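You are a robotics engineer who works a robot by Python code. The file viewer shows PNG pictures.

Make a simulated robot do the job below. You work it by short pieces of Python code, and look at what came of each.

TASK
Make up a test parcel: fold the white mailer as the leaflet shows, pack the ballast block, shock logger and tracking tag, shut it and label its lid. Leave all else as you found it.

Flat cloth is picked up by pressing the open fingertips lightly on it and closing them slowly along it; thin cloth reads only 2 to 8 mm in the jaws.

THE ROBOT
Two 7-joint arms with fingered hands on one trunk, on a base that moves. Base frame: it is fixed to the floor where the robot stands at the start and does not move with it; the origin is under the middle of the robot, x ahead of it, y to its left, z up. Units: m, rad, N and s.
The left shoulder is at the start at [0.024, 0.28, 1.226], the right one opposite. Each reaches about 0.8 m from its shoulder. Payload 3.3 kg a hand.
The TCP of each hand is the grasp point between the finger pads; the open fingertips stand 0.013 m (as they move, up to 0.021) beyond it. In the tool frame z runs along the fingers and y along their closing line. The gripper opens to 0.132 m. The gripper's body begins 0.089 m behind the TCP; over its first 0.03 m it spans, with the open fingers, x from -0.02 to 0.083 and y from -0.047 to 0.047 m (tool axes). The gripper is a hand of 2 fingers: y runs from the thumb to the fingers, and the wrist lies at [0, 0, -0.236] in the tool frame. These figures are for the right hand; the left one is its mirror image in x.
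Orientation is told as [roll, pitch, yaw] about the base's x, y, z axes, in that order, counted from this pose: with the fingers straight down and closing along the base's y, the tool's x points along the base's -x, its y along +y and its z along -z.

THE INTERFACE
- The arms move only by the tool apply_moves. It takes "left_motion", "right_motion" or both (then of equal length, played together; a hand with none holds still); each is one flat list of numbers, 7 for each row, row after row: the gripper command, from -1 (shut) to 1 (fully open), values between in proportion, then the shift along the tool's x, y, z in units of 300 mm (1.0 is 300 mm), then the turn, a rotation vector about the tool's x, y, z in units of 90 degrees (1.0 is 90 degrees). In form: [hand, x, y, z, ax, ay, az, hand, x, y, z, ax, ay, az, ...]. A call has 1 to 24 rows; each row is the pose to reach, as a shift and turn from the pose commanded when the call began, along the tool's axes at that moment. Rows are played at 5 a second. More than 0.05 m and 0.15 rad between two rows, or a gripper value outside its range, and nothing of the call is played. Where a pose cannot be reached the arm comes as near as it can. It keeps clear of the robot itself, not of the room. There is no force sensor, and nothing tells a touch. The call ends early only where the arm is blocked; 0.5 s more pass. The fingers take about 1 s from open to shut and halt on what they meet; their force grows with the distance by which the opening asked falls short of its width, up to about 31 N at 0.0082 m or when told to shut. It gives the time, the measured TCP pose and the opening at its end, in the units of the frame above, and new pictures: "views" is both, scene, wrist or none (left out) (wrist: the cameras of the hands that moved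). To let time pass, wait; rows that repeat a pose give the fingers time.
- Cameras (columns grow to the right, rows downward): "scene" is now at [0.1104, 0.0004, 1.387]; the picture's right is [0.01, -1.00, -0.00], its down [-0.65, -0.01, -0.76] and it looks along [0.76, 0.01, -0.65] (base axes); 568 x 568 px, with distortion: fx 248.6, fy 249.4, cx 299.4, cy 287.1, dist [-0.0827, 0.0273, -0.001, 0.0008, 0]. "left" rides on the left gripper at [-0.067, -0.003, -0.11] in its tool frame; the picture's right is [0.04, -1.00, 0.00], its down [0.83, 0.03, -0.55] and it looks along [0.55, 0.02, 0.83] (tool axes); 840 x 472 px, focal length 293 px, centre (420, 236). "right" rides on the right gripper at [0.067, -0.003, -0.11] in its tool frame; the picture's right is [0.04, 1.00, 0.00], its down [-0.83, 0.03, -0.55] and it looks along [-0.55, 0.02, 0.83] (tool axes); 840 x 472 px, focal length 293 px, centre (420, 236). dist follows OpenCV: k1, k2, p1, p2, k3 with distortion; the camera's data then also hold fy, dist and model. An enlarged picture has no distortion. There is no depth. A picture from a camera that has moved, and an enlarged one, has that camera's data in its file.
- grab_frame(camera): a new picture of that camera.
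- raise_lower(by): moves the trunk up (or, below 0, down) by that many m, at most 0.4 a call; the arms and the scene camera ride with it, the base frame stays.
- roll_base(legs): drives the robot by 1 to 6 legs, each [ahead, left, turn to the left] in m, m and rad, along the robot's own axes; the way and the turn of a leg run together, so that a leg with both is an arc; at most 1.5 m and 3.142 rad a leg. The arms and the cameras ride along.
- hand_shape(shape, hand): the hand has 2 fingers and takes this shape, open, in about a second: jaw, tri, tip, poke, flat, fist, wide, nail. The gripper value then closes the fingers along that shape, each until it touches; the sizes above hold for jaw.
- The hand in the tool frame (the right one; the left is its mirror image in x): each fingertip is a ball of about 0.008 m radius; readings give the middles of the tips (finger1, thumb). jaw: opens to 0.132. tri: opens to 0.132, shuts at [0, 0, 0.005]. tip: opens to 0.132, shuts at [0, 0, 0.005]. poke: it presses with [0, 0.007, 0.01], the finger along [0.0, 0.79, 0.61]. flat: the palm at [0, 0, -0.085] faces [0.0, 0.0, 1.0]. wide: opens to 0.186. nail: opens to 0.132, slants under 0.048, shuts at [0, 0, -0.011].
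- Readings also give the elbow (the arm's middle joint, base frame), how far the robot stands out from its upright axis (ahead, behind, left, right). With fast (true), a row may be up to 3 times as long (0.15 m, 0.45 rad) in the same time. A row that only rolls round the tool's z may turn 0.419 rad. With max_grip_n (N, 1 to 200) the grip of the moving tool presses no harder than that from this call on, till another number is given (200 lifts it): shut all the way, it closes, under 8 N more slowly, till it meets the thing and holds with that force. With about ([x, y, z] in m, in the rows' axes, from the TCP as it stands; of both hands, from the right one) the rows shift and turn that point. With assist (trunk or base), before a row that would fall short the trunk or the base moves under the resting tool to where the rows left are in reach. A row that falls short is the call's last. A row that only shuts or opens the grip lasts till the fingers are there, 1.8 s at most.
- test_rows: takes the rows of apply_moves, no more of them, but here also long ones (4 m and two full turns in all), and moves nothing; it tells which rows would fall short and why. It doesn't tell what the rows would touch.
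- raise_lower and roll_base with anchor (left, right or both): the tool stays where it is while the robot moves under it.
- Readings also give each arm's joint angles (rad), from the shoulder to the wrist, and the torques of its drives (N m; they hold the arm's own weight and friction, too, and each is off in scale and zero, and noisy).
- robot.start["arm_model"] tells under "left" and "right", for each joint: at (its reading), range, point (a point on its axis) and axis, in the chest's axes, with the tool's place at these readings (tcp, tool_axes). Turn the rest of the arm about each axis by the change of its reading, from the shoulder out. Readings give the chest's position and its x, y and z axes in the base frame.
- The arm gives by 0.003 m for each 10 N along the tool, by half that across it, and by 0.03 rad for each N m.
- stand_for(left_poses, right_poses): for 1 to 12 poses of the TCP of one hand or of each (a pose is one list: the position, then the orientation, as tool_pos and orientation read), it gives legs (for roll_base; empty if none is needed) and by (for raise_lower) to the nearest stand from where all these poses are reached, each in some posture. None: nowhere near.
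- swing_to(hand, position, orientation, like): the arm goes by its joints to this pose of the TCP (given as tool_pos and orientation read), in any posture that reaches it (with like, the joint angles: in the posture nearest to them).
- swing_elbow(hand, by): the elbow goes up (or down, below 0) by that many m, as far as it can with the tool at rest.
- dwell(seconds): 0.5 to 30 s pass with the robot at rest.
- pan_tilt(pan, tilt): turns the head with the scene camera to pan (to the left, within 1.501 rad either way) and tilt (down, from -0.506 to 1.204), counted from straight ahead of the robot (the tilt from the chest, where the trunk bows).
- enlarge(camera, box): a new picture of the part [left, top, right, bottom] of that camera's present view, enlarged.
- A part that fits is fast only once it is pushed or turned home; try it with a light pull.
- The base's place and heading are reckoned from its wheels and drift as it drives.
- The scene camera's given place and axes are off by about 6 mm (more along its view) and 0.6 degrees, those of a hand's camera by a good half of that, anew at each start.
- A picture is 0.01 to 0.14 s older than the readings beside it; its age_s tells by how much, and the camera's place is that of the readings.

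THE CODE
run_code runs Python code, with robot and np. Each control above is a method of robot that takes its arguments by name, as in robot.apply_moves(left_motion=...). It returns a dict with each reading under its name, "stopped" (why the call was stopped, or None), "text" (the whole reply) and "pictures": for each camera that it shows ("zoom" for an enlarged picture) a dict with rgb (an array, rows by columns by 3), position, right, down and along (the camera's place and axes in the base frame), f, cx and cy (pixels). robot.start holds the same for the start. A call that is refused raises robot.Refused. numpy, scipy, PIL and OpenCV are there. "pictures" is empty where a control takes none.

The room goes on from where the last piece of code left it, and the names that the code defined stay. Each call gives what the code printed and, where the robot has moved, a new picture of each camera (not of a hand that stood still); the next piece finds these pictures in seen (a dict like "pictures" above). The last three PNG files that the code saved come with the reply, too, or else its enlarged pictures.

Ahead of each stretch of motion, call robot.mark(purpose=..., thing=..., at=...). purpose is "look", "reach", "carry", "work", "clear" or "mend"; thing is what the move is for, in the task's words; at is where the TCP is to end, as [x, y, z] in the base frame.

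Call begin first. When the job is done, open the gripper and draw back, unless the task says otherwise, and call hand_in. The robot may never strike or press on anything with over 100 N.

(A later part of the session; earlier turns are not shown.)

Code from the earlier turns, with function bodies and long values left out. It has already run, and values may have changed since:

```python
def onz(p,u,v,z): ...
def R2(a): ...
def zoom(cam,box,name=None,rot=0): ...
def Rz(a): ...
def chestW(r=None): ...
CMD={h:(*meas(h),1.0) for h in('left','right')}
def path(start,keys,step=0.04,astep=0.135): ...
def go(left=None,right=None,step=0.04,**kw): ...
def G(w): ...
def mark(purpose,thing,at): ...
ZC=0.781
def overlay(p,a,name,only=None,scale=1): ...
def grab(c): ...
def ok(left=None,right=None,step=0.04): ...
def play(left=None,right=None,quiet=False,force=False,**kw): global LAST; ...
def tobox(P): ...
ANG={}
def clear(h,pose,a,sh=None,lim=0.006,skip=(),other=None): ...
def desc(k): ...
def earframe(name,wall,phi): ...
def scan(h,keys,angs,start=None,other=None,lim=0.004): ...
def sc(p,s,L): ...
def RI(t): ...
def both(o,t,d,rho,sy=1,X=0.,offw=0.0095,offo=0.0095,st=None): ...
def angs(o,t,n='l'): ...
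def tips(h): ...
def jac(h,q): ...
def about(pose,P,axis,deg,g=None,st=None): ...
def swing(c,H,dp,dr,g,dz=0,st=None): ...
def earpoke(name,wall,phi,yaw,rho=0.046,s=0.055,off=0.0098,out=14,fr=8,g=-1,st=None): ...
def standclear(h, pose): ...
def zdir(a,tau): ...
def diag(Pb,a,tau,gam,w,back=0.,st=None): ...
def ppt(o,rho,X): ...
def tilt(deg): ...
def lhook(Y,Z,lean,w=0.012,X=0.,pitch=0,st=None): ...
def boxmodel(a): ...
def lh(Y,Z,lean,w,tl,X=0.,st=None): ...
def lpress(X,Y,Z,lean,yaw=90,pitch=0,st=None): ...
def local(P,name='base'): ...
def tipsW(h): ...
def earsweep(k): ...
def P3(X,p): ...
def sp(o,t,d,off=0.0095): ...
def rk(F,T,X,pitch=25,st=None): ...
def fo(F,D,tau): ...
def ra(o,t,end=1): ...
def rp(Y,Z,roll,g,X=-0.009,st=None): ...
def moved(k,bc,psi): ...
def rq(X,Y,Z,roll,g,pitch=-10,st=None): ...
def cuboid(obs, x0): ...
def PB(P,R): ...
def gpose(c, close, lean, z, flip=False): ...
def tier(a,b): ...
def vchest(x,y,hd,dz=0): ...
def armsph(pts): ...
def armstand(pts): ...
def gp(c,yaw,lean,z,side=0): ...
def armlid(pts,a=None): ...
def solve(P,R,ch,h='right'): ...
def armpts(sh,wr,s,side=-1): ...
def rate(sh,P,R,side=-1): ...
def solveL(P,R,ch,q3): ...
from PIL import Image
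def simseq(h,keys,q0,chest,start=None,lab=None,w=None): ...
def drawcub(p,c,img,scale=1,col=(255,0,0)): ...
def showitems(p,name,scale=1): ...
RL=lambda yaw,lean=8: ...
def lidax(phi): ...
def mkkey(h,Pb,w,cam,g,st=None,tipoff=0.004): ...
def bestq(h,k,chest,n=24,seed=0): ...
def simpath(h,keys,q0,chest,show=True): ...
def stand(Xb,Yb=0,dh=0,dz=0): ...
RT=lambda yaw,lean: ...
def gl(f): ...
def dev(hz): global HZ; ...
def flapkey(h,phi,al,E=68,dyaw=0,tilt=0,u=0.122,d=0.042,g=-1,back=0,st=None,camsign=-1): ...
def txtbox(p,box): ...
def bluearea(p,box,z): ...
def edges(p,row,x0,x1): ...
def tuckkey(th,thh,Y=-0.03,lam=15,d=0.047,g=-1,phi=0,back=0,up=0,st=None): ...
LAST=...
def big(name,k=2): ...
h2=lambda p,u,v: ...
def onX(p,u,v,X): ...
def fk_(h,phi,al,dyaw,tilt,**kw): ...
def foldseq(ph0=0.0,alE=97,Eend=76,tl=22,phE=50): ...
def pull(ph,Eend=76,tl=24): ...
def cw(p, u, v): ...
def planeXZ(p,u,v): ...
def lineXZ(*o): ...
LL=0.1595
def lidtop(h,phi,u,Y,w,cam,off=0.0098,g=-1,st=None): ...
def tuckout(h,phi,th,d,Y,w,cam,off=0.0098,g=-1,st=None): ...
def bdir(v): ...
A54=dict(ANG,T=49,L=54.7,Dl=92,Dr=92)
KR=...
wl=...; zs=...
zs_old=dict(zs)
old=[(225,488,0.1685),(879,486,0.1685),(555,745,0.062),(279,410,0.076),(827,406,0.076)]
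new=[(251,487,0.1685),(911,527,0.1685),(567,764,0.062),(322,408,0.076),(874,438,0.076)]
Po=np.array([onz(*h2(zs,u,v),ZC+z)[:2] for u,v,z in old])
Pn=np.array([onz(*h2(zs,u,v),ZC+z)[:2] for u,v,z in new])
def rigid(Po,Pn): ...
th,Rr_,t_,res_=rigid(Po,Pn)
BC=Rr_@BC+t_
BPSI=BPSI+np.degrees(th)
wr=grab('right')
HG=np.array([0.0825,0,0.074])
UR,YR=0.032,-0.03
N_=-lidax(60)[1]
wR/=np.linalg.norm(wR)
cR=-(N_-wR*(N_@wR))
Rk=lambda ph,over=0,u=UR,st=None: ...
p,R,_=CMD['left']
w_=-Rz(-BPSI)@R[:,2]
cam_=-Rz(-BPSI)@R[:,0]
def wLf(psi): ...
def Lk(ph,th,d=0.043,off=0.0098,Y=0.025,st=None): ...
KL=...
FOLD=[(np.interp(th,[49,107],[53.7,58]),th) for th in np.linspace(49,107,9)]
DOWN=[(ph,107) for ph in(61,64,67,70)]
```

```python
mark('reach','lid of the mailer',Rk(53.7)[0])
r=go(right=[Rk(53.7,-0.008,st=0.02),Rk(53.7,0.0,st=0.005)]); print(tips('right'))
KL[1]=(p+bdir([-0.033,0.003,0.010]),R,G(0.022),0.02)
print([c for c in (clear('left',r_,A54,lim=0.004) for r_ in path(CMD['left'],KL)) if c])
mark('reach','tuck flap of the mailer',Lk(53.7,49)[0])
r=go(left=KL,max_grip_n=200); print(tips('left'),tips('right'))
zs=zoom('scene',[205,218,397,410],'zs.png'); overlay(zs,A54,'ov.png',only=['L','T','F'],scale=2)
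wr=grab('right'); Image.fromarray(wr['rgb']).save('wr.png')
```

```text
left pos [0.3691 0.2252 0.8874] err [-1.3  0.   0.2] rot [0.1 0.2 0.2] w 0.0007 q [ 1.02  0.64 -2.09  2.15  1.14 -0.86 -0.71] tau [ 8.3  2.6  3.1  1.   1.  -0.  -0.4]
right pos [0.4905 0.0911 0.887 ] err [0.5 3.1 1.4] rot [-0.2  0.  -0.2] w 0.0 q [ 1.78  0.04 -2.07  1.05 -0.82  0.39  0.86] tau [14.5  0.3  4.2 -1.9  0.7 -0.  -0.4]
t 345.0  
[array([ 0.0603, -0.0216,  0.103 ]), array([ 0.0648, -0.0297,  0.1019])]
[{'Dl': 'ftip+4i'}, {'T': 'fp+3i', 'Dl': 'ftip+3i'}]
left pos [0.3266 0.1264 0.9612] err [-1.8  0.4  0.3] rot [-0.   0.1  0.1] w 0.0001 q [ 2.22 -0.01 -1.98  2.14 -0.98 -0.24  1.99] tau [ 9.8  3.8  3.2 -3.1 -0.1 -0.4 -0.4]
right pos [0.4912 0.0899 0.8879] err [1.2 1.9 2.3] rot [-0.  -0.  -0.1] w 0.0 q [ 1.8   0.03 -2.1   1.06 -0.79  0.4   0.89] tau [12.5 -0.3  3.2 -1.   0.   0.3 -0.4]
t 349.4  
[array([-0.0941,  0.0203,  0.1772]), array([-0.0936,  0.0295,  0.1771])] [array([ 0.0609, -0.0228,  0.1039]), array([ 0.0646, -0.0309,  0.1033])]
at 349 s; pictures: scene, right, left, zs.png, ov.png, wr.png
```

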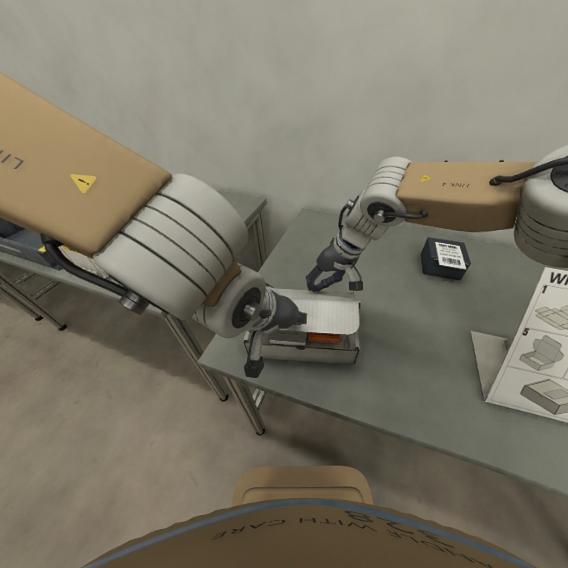

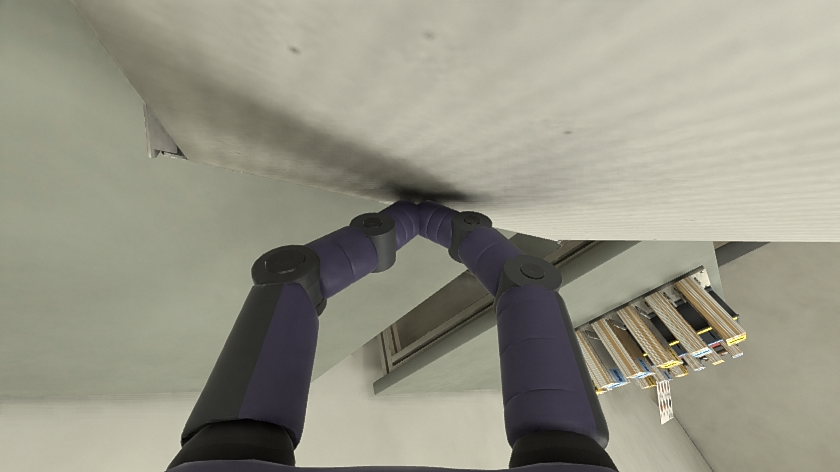

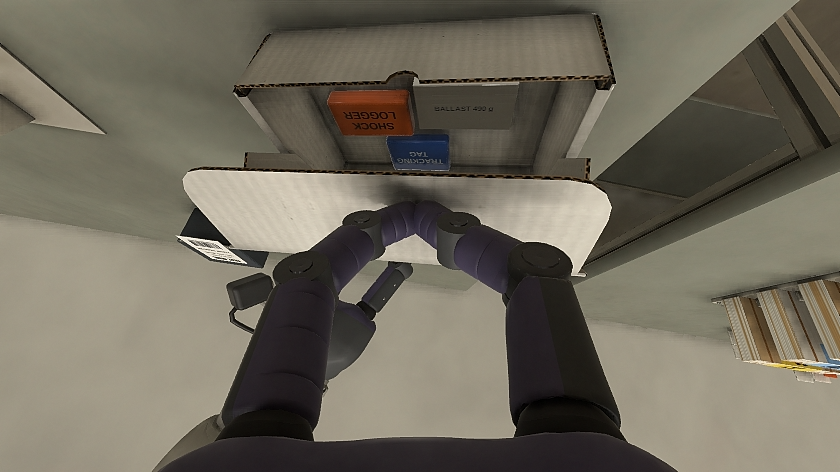

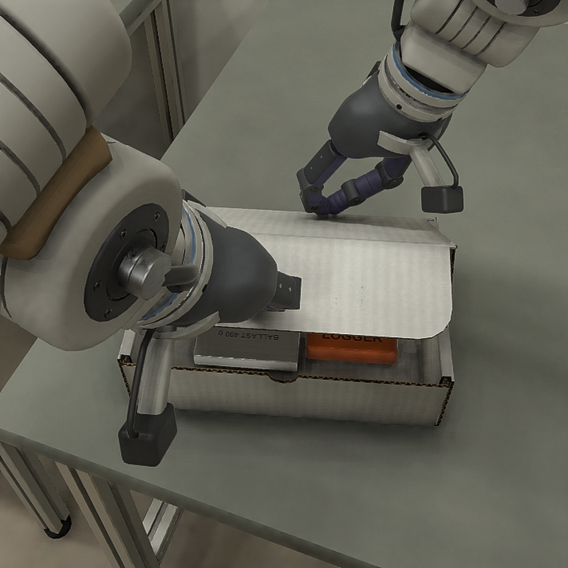

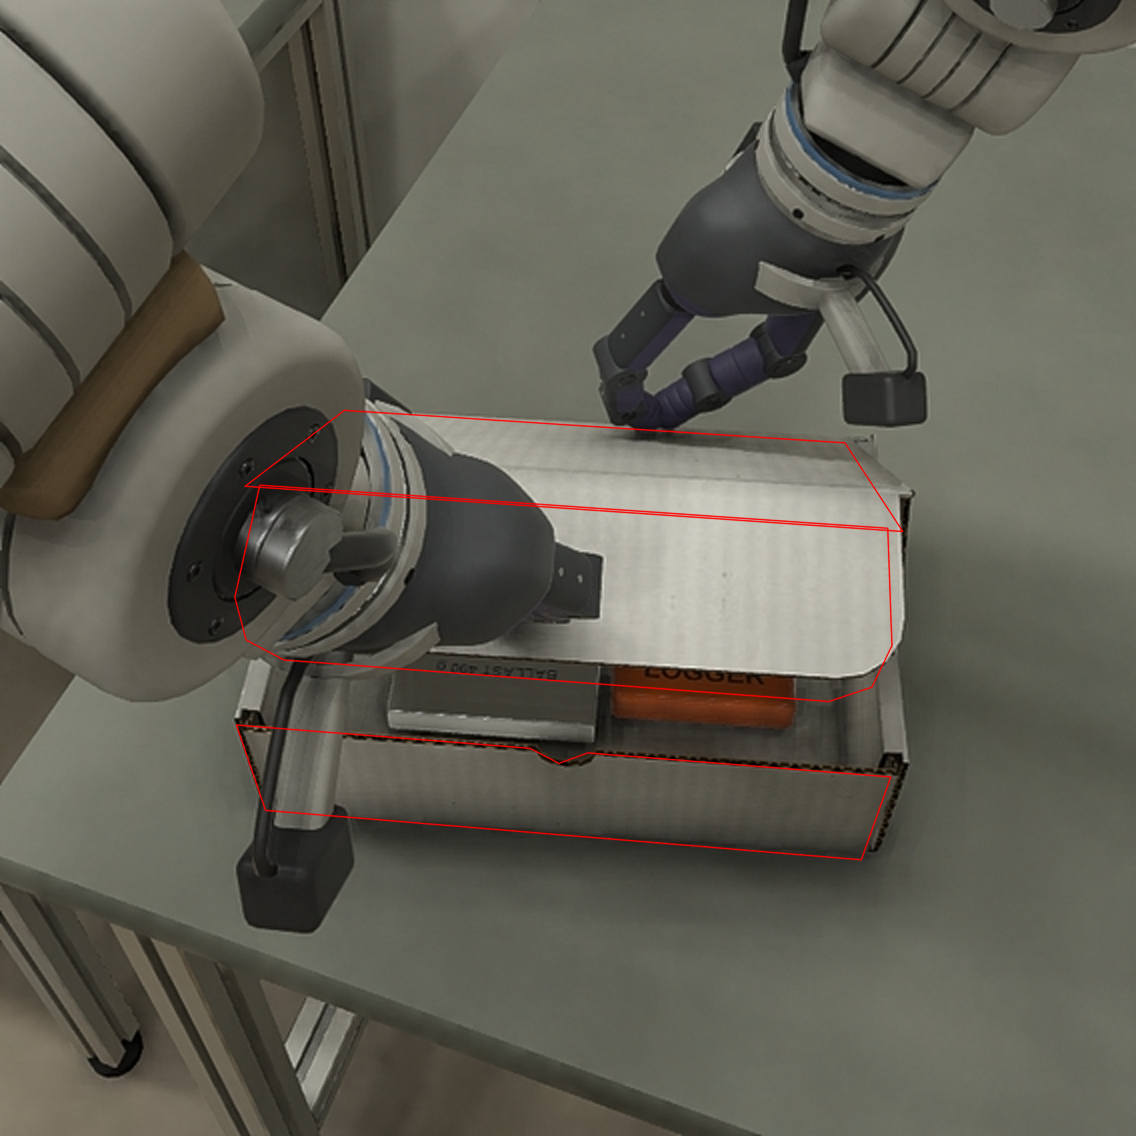

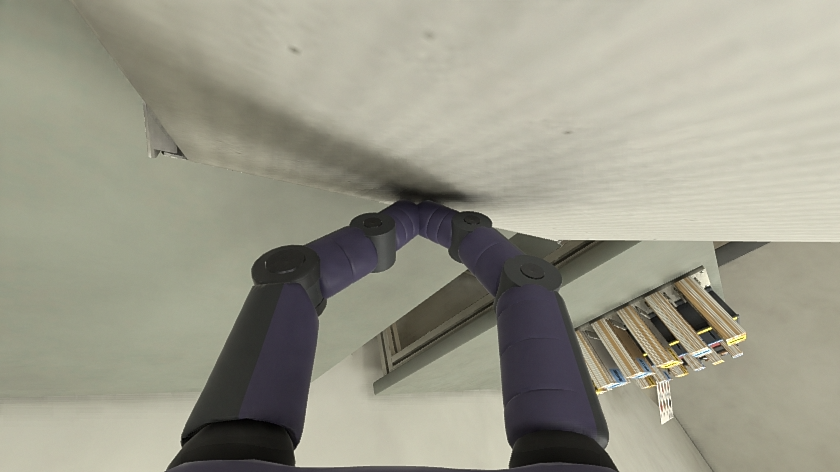

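```python
wl=grab('left')
print('edge',lineXZ(h2(zs,600,665),(wl,330,171)),'front',lineXZ(h2(zs,700,760),(wl,320,84)))
sh=onz(*h2(zs,913,493),ZC+0.178); print(tobox(sh))
def phifrom(p,u,v):
    c,d=planeXZ(p,u,v); d=d/np.linalg.norm(d); o=c-HG[[0,2]]
    b=o@d; t=-b-np.sqrt(b*b-(o@o-(LL+0.001)**2)); P_=c+t*d; r_=P_-HG[[0,2]]
    return P_.round(4),np.degrees(np.arctan2(-r_[0],r_[1])).round(1)
print(phifrom(*h2(zs,700,480)), phifrom(zs_old,579.5/2,506.5/2))
```

```text
edge [-0.1079  0.1628] front [-0.0935  0.0847]
[-0.0391 -0.1176  0.178 ]
(array([-0.0397,  0.178 ]), np.float64(49.6)) (array([-0.0469,  0.1689]), np.float64(53.7))
at 349 s; pictures: none, as the robot has not moved
```

```python
T_=np.linspace(0,1,11)[1:]
LK=[Lk(49.6+8.4*t,53+54*t,d=0.053-0.009*t) for t in T_]
RK=[Rk(53.7+4.3*t,over=0.0048*t) for t in T_]
if ok(left=LK,right=RK):
    mark('work','tuck flap of the mailer',LK[-1][0])
    r=play(left=LK,right=RK); print(tips('left'),tips('right'))
    zs=zoom('scene',[205,218,397,410],'zs.png'); overlay(zs,dict(ANG,T=103,L=59,Dl=92,Dr=92),'ov.png',only=['L','T','F'],scale=2)
    wl=grab('left'); overlay(wl,dict(ANG,T=103,L=59,Dl=92,Dr=92),'ol.png',only=['T','F'],scale=2)
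```

```text
left pos [0.3429 0.1274 0.9028] err [-2.8 -0.7  0.5] rot [-0.1  0.1 -0.2] w 0.0001 q [ 1.96 -0.22 -2.13  2.14 -1.22 -0.77  2.24] tau [11.6  3.3  2.6 -3.3 -1.  -0.9 -0.3]
right pos [0.4871 0.0903 0.8841] err [1.5 2.8 4.2] rot [ 0.2 -0.3 -0.2] w 0.0 q [ 1.79  0.04 -2.09  1.09 -0.78  0.37  0.89] tau [10.  -1.3  2.8  0.7 -0.6  1.2 -0.3]
t 351.9  
[array([-0.077 ,  0.0193,  0.1193]), array([-0.0764,  0.0285,  0.1194])] [array([ 0.0569, -0.0219,  0.1002]), array([ 0.0605, -0.03  ,  0.0995])]
at 352 s; pictures: scene, right, left, zs.png, ov.png, ol.png
```

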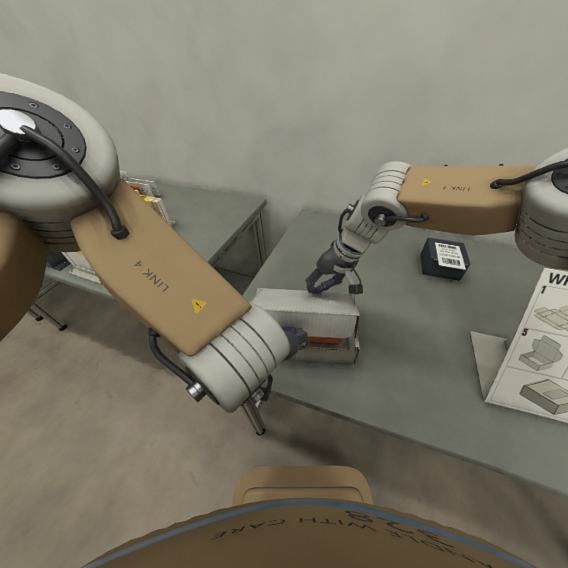

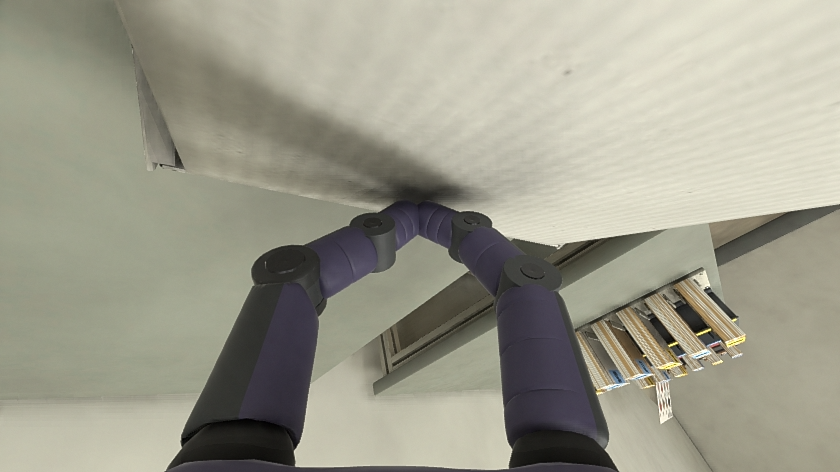

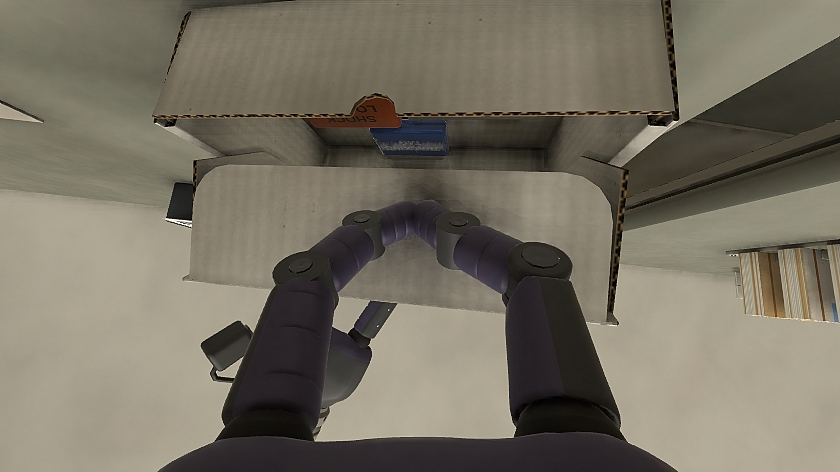

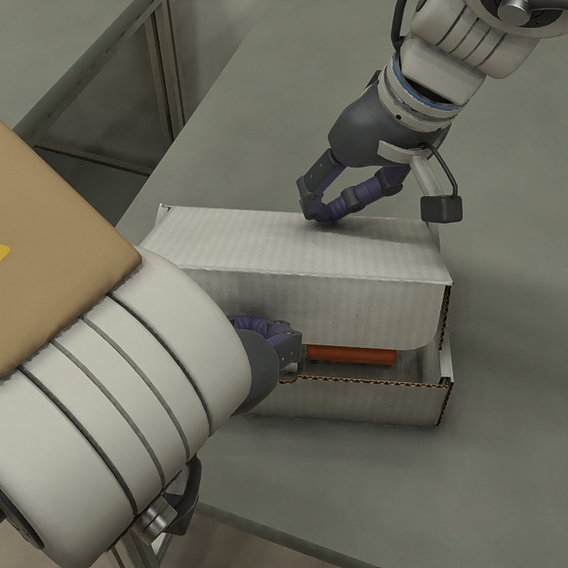

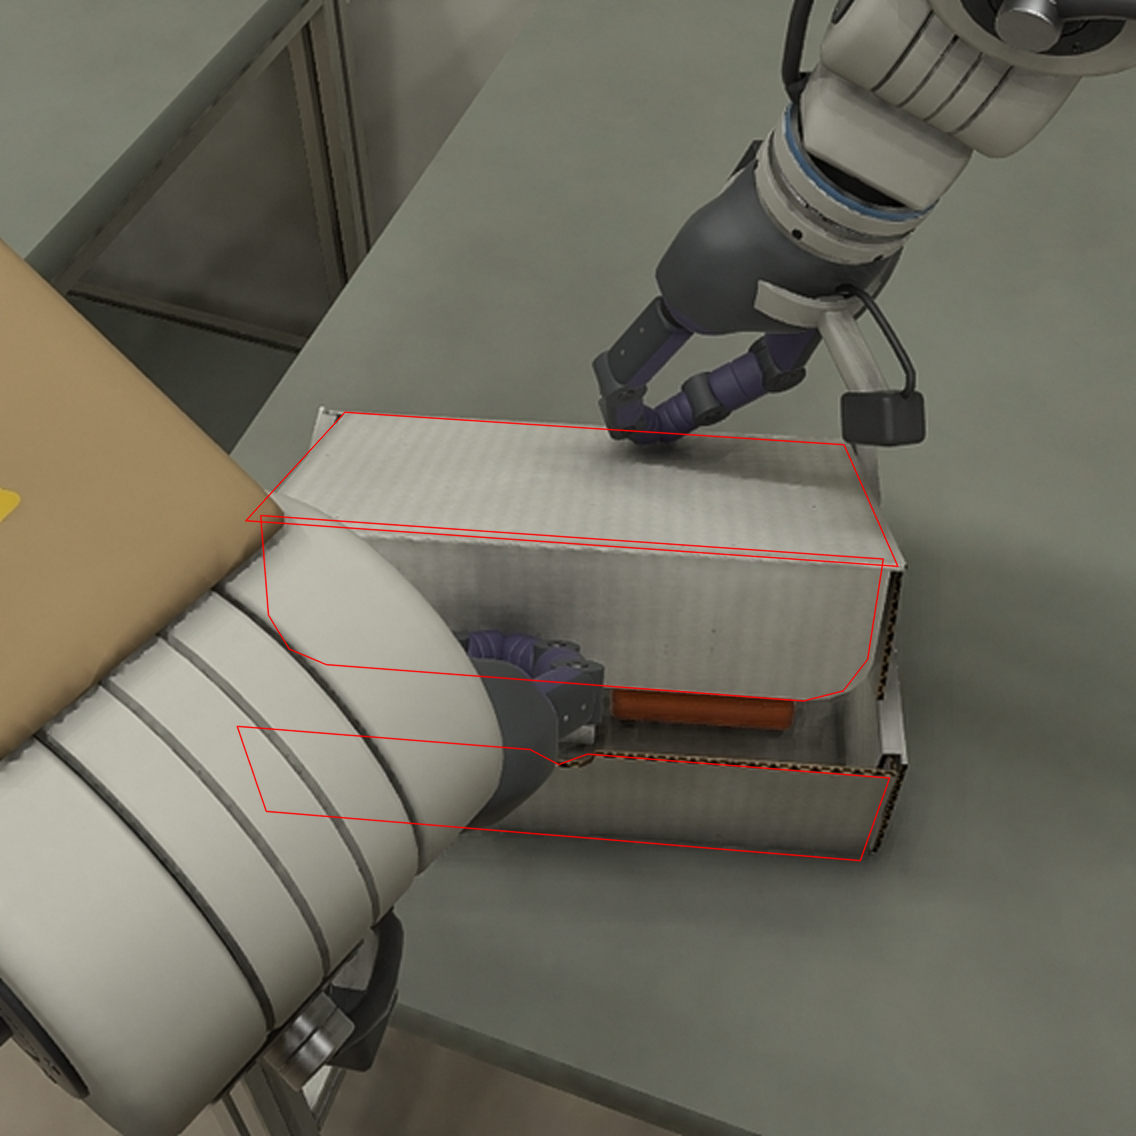

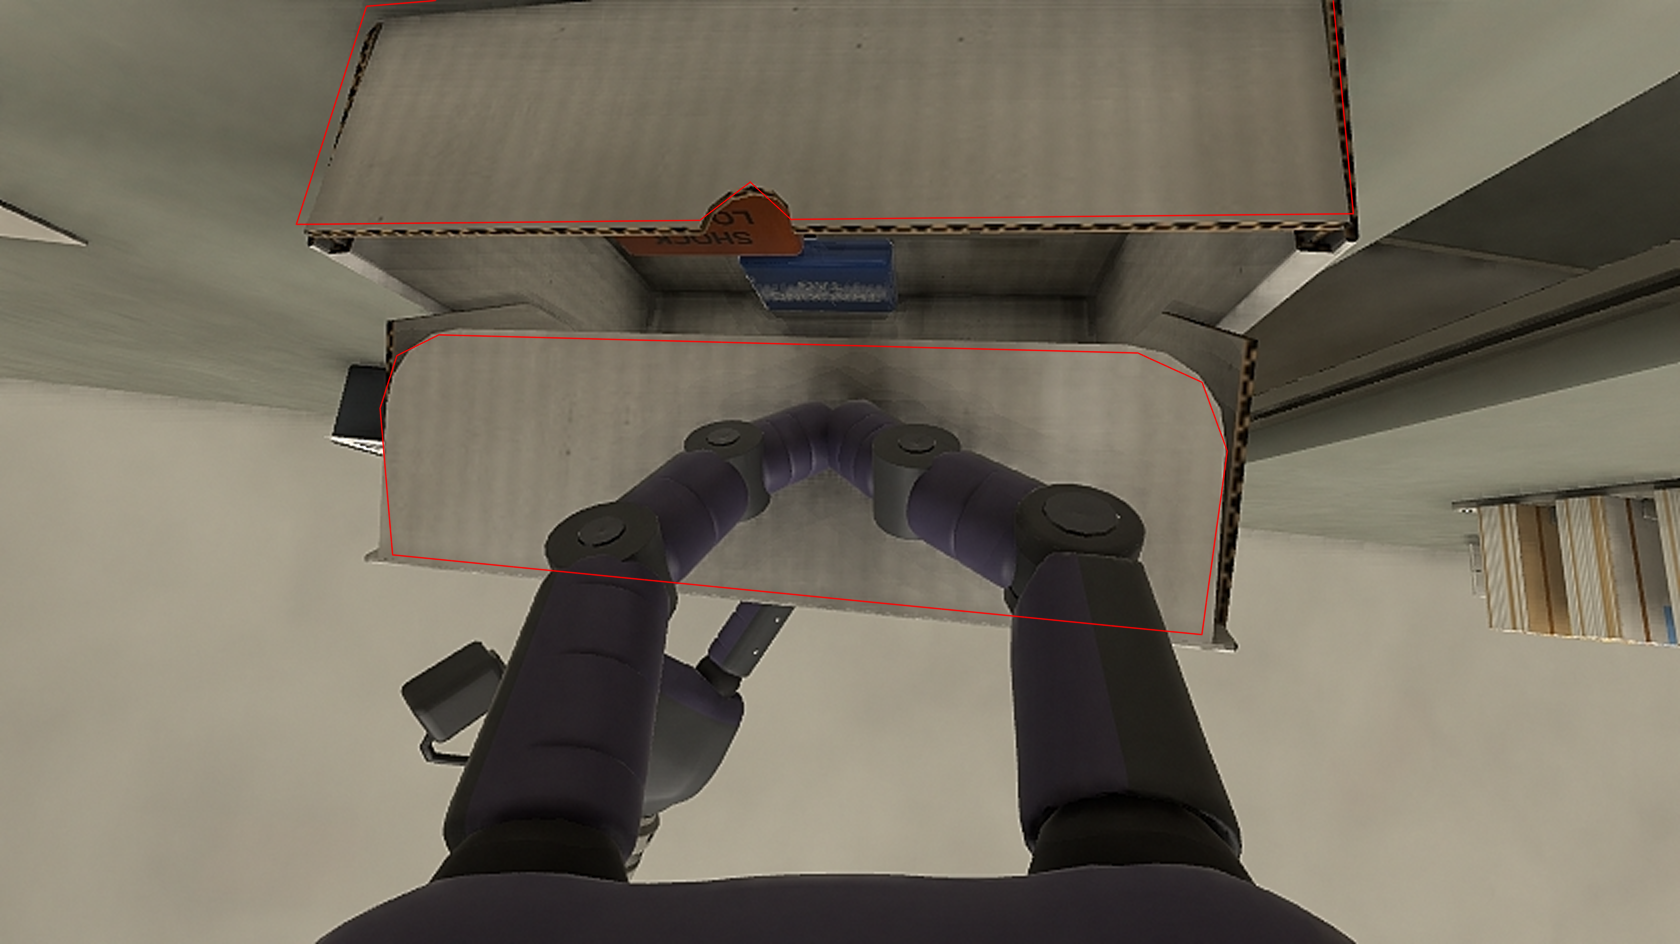

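```python
PH=np.linspace(58,70,7)[1:]
LK=[Lk(ph,108,d=0.044) for ph in PH]
RK=[Rk(ph,over=0.005) for ph in PH]
if ok(left=LK,right=RK):
    mark('work','lid of the mailer',LK[-1][0])
    r=play(left=LK,right=RK); print(tips('left'),tips('right'))
    zs=zoom('scene',[225,248,397,420],'zs.png'); big('zs.png')
```

```text
left pos [0.3395 0.1274 0.8682] err [-1.2 -0.1 -0.5] rot [-0.1  0.1 -0.2] w 0.0001 q [ 1.84 -0.25 -2.19  2.09 -1.23 -0.86  2.25] tau [12.2  3.   3.  -2.8 -0.9 -1.  -0.3]
right pos [0.4841 0.0887 0.8784] err [2.5 1.6 4.2] rot [ 0.2 -0.2 -0.1] w 0.0 q [ 1.79  0.05 -2.09  1.12 -0.78  0.35  0.9 ] tau [ 9.7 -1.1  3.1  1.  -0.6  1.1 -0.3]
t 353.4  
[array([-0.0804,  0.0198,  0.0847]), array([-0.0798,  0.0289,  0.0848])] [array([ 0.0537, -0.0232,  0.0945]), array([ 0.0581, -0.031 ,  0.094 ])]
at 353 s; pictures: scene, right, left, zs.png
```

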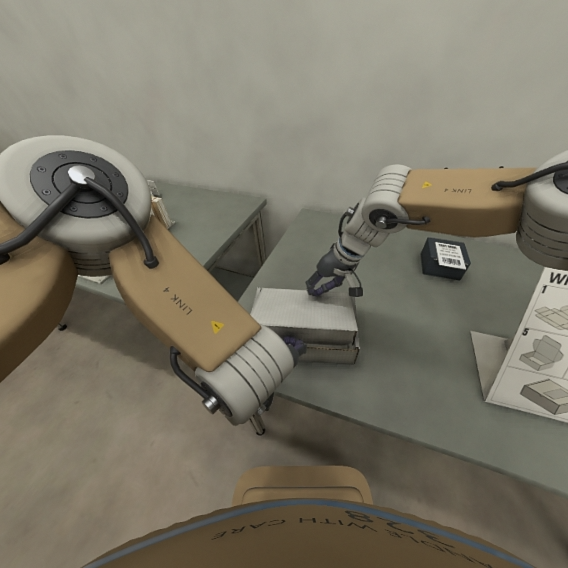

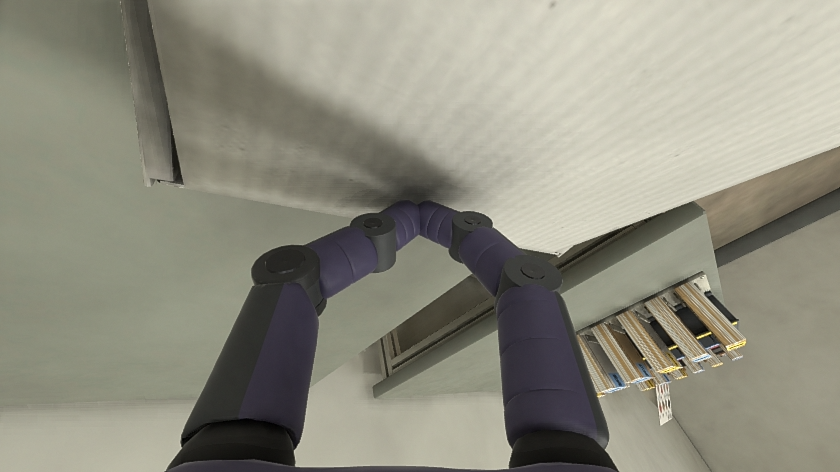

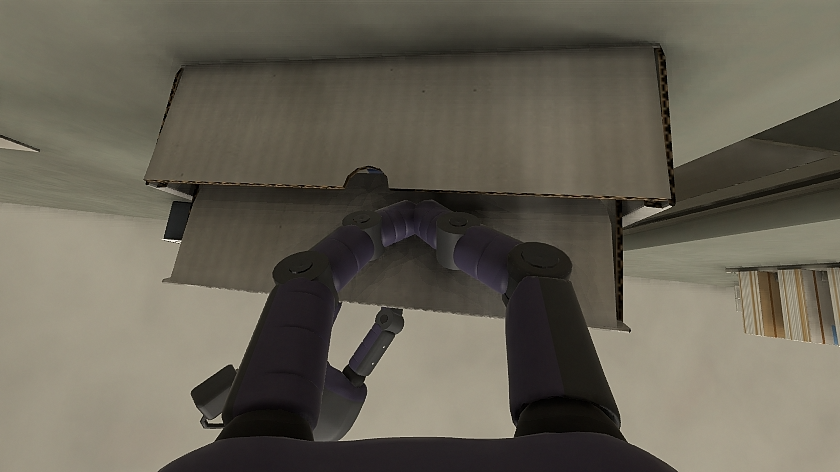

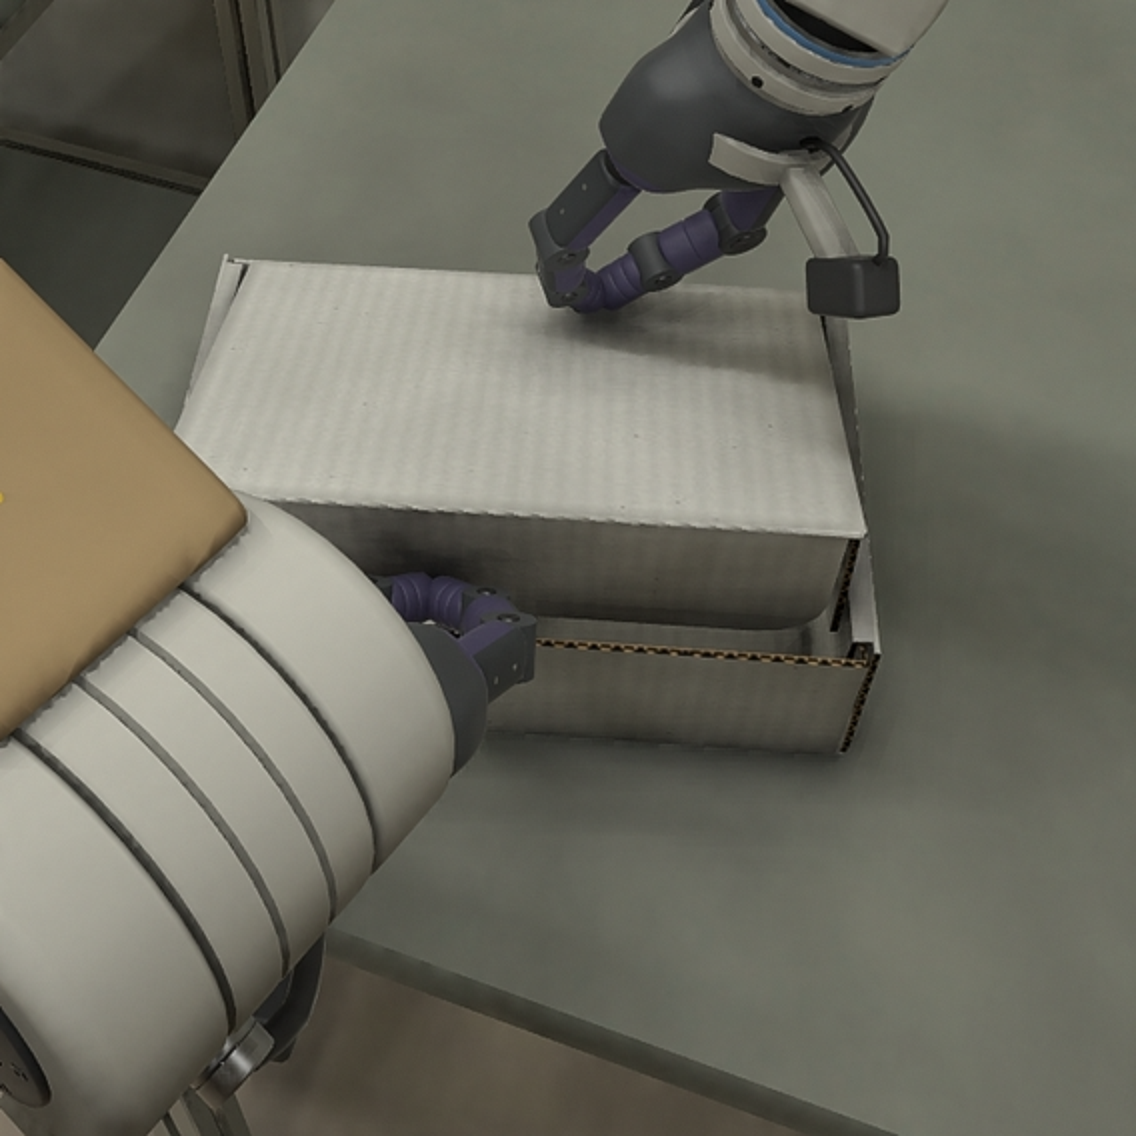

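```python
def wl_(a): a=np.radians(a); return np.array([-np.sin(a),0.17,np.cos(a)]),np.array([-np.cos(a),0,-np.sin(a)])
Lt=lambda ph,over=0,st=None,a=28: lidtop('left',ph,0.138,0.022,*wl_(a),off=0.0098-over,st=st)
KL=[mkkey('left',np.array([-0.096,0.025,0.092]),*wl_(46),-1,0.008),mkkey('left',np.array([-0.094,0.024,0.135]),*wl_(38),-1,0.03),mkkey('left',np.array([-0.068,0.023,0.152]),*wl_(31),-1,0.03),Lt(70,-0.005,st=0.025)]
print([c for c in (clear('left',r_,dict(ANG,T=96,L=71,Dl=92,Dr=92),lim=0.004) for r_ in path(KL[0],KL[1:])) if c])
if ok(left=KL+[Lt(80),Lt(90,0.004)]):
    mark('reach','lid of the mailer',Lt(70)[0])
    r=go(left=KL); print(tips('left'),tips('right'))
    zs=zoom('scene',[225,248,397,420],'zs.png'); big('zs.png')
```

```text
[]
left pos [0.3771 0.1309 0.9202] err [-1.3  1.8  0.6] rot [-0.3 -0.1 -0.1] w 0.0001 q [ 1.93  0.05 -1.92  1.86 -1.05 -0.28  1.66] tau [12.8  2.5  4.6 -2.5  0.3 -0.4 -0.3]
right pos [0.4837 0.0883 0.8787] err [2.1 1.3 4.5] rot [ 0.3 -0.3 -0.1] w 0.0 q [ 1.78  0.06 -2.08  1.13 -0.78  0.34  0.9 ] tau [ 9.1 -1.8  2.6  0.3 -0.3  0.8 -0.3]
t 355.7  
[array([-0.0435,  0.0187,  0.1361]), array([-0.0429,  0.0278,  0.136 ])] [array([ 0.0533, -0.0235,  0.0948]), array([ 0.0577, -0.0313,  0.0943])]
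at 356 s; pictures: scene, left, zs.png
```

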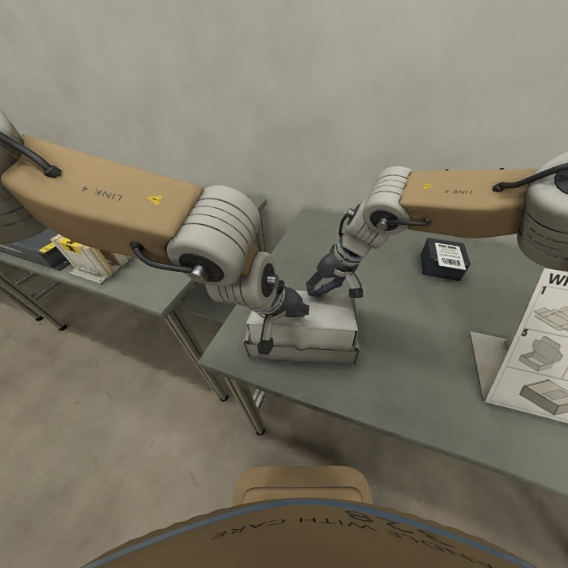

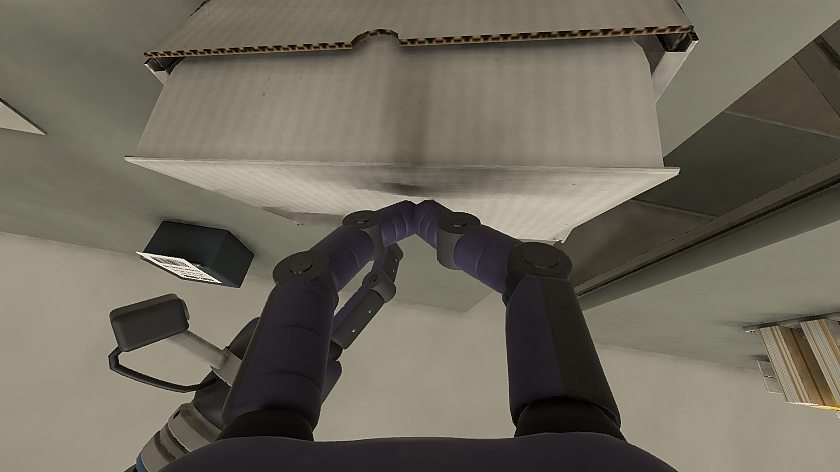

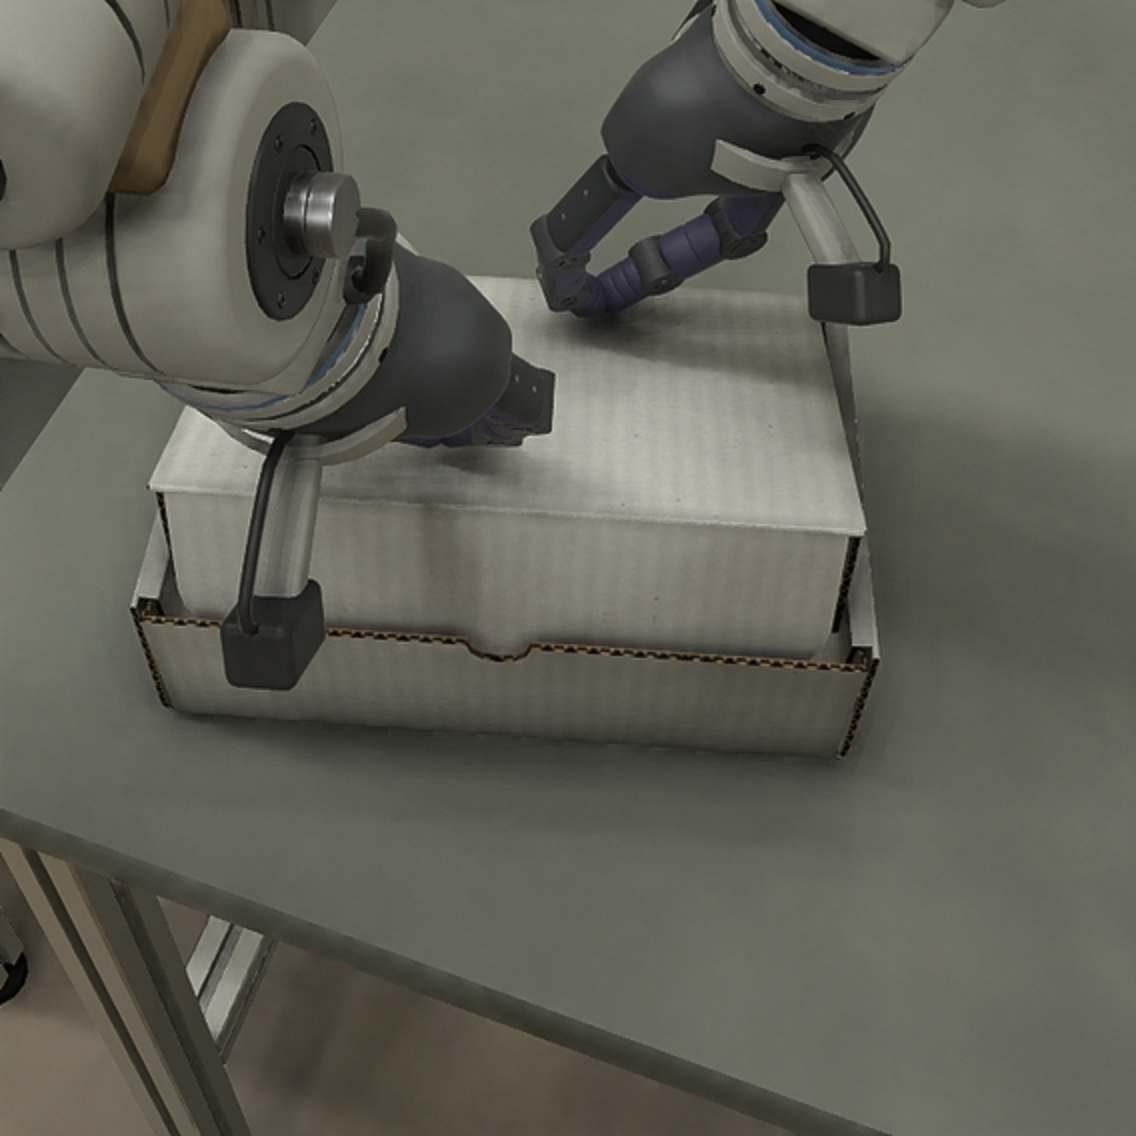

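```python
PH=[71,74.5,78,81.5,85,88,90,90]
LK=[Lt(ph,o) for ph,o in zip(PH,[0,0,0,0,0,0,0.001,0.004])]
RK=[Rk(ph,over=o) for ph,o in zip(PH,[0.0045,0.004,0.003,0.002,0.001,0,0,0])]
mark('work','lid of the mailer',LK[-1][0])
r=play(left=LK,right=RK); print(tips('left'),tips('right'))
zs=zoom('scene',[225,248,397,420],'zs.png'); big('zs.png')
```

```text
left pos [0.3651 0.1271 0.8665] err [ 0.  -0.3  2.2] rot [-0.2 -0.3 -0.1] w 0.0001 q [ 1.82  0.01 -2.01  1.85 -0.99 -0.42  1.66] tau [ 9.9  0.6  3.6 -1.5  0.4  0.5 -0.3]
right pos [0.4772 0.0881 0.8702] err [-0.8  1.5  1.7] rot [ 0.1 -0.1 -0.2] w 0.0 q [ 1.77  0.07 -2.08  1.15 -0.77  0.31  0.9 ] tau [13.8 -0.6  4.2 -2.   0.7 -0.  -0.4]
t 357.7  
[array([-0.0558,  0.0164,  0.0824]), array([-0.0553,  0.0256,  0.0823])] [array([ 0.0468, -0.023 ,  0.0863]), array([ 0.0512, -0.0308,  0.0858])]
at 358 s; pictures: scene, right, left, zs.png
```

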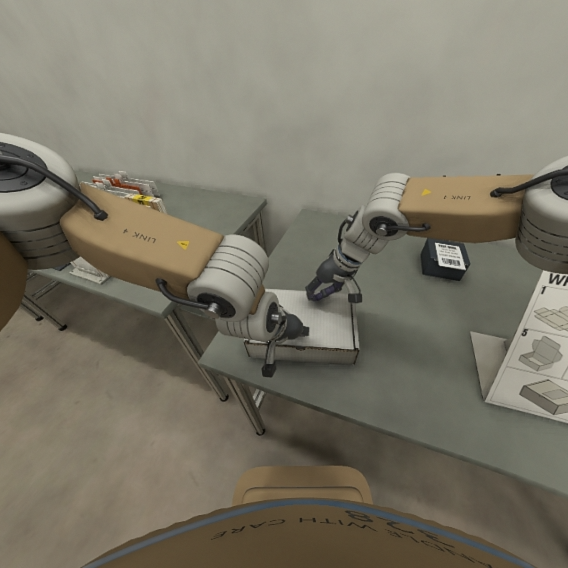

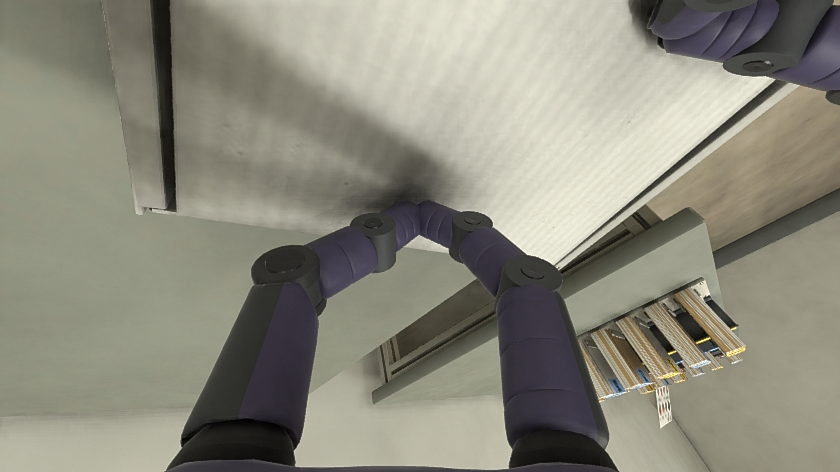

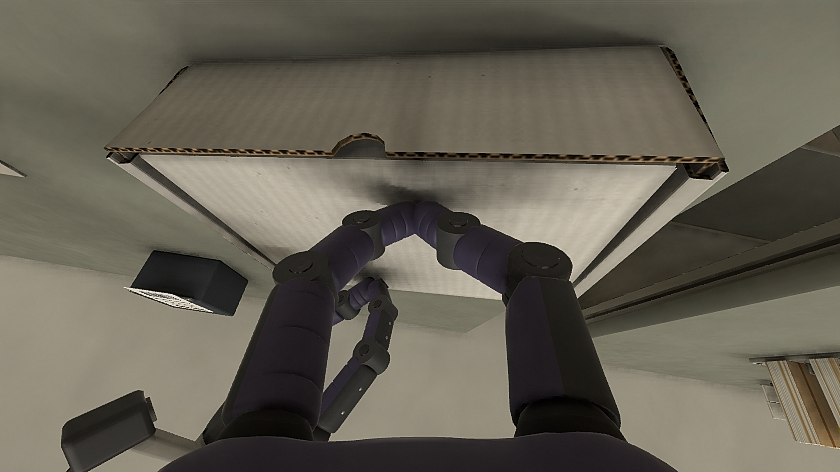

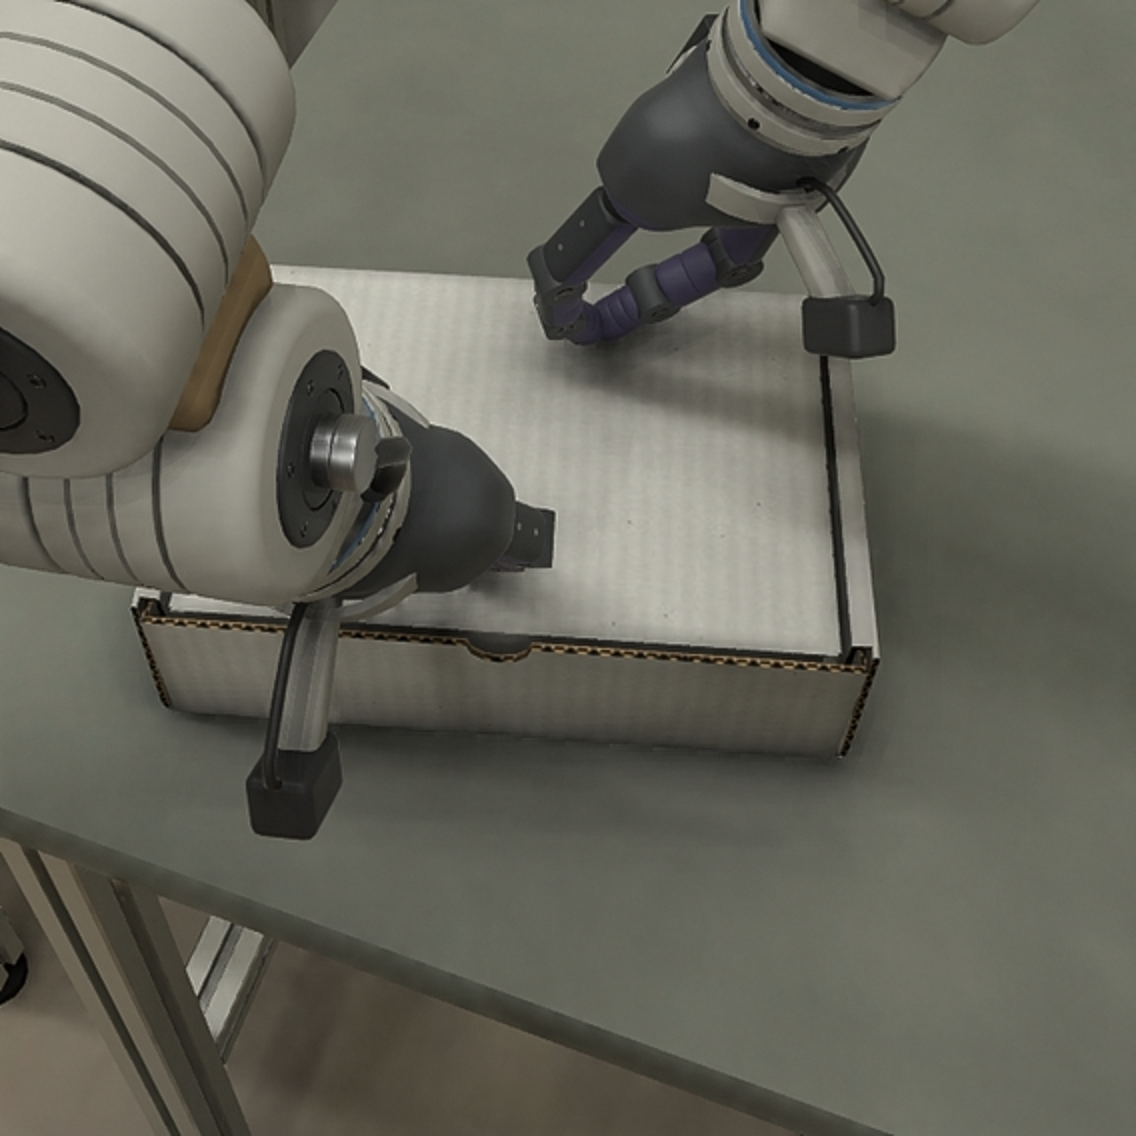

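```python
zd3=zoom('scene',[412,228,476,292],'zd3.png'); big('zd3.png')
zl3=zoom('left',[110,235,270,325],'zl3.png'); big('zl3.png')
```

```text
at 358 s; pictures: zd3.png, zl3.png
```

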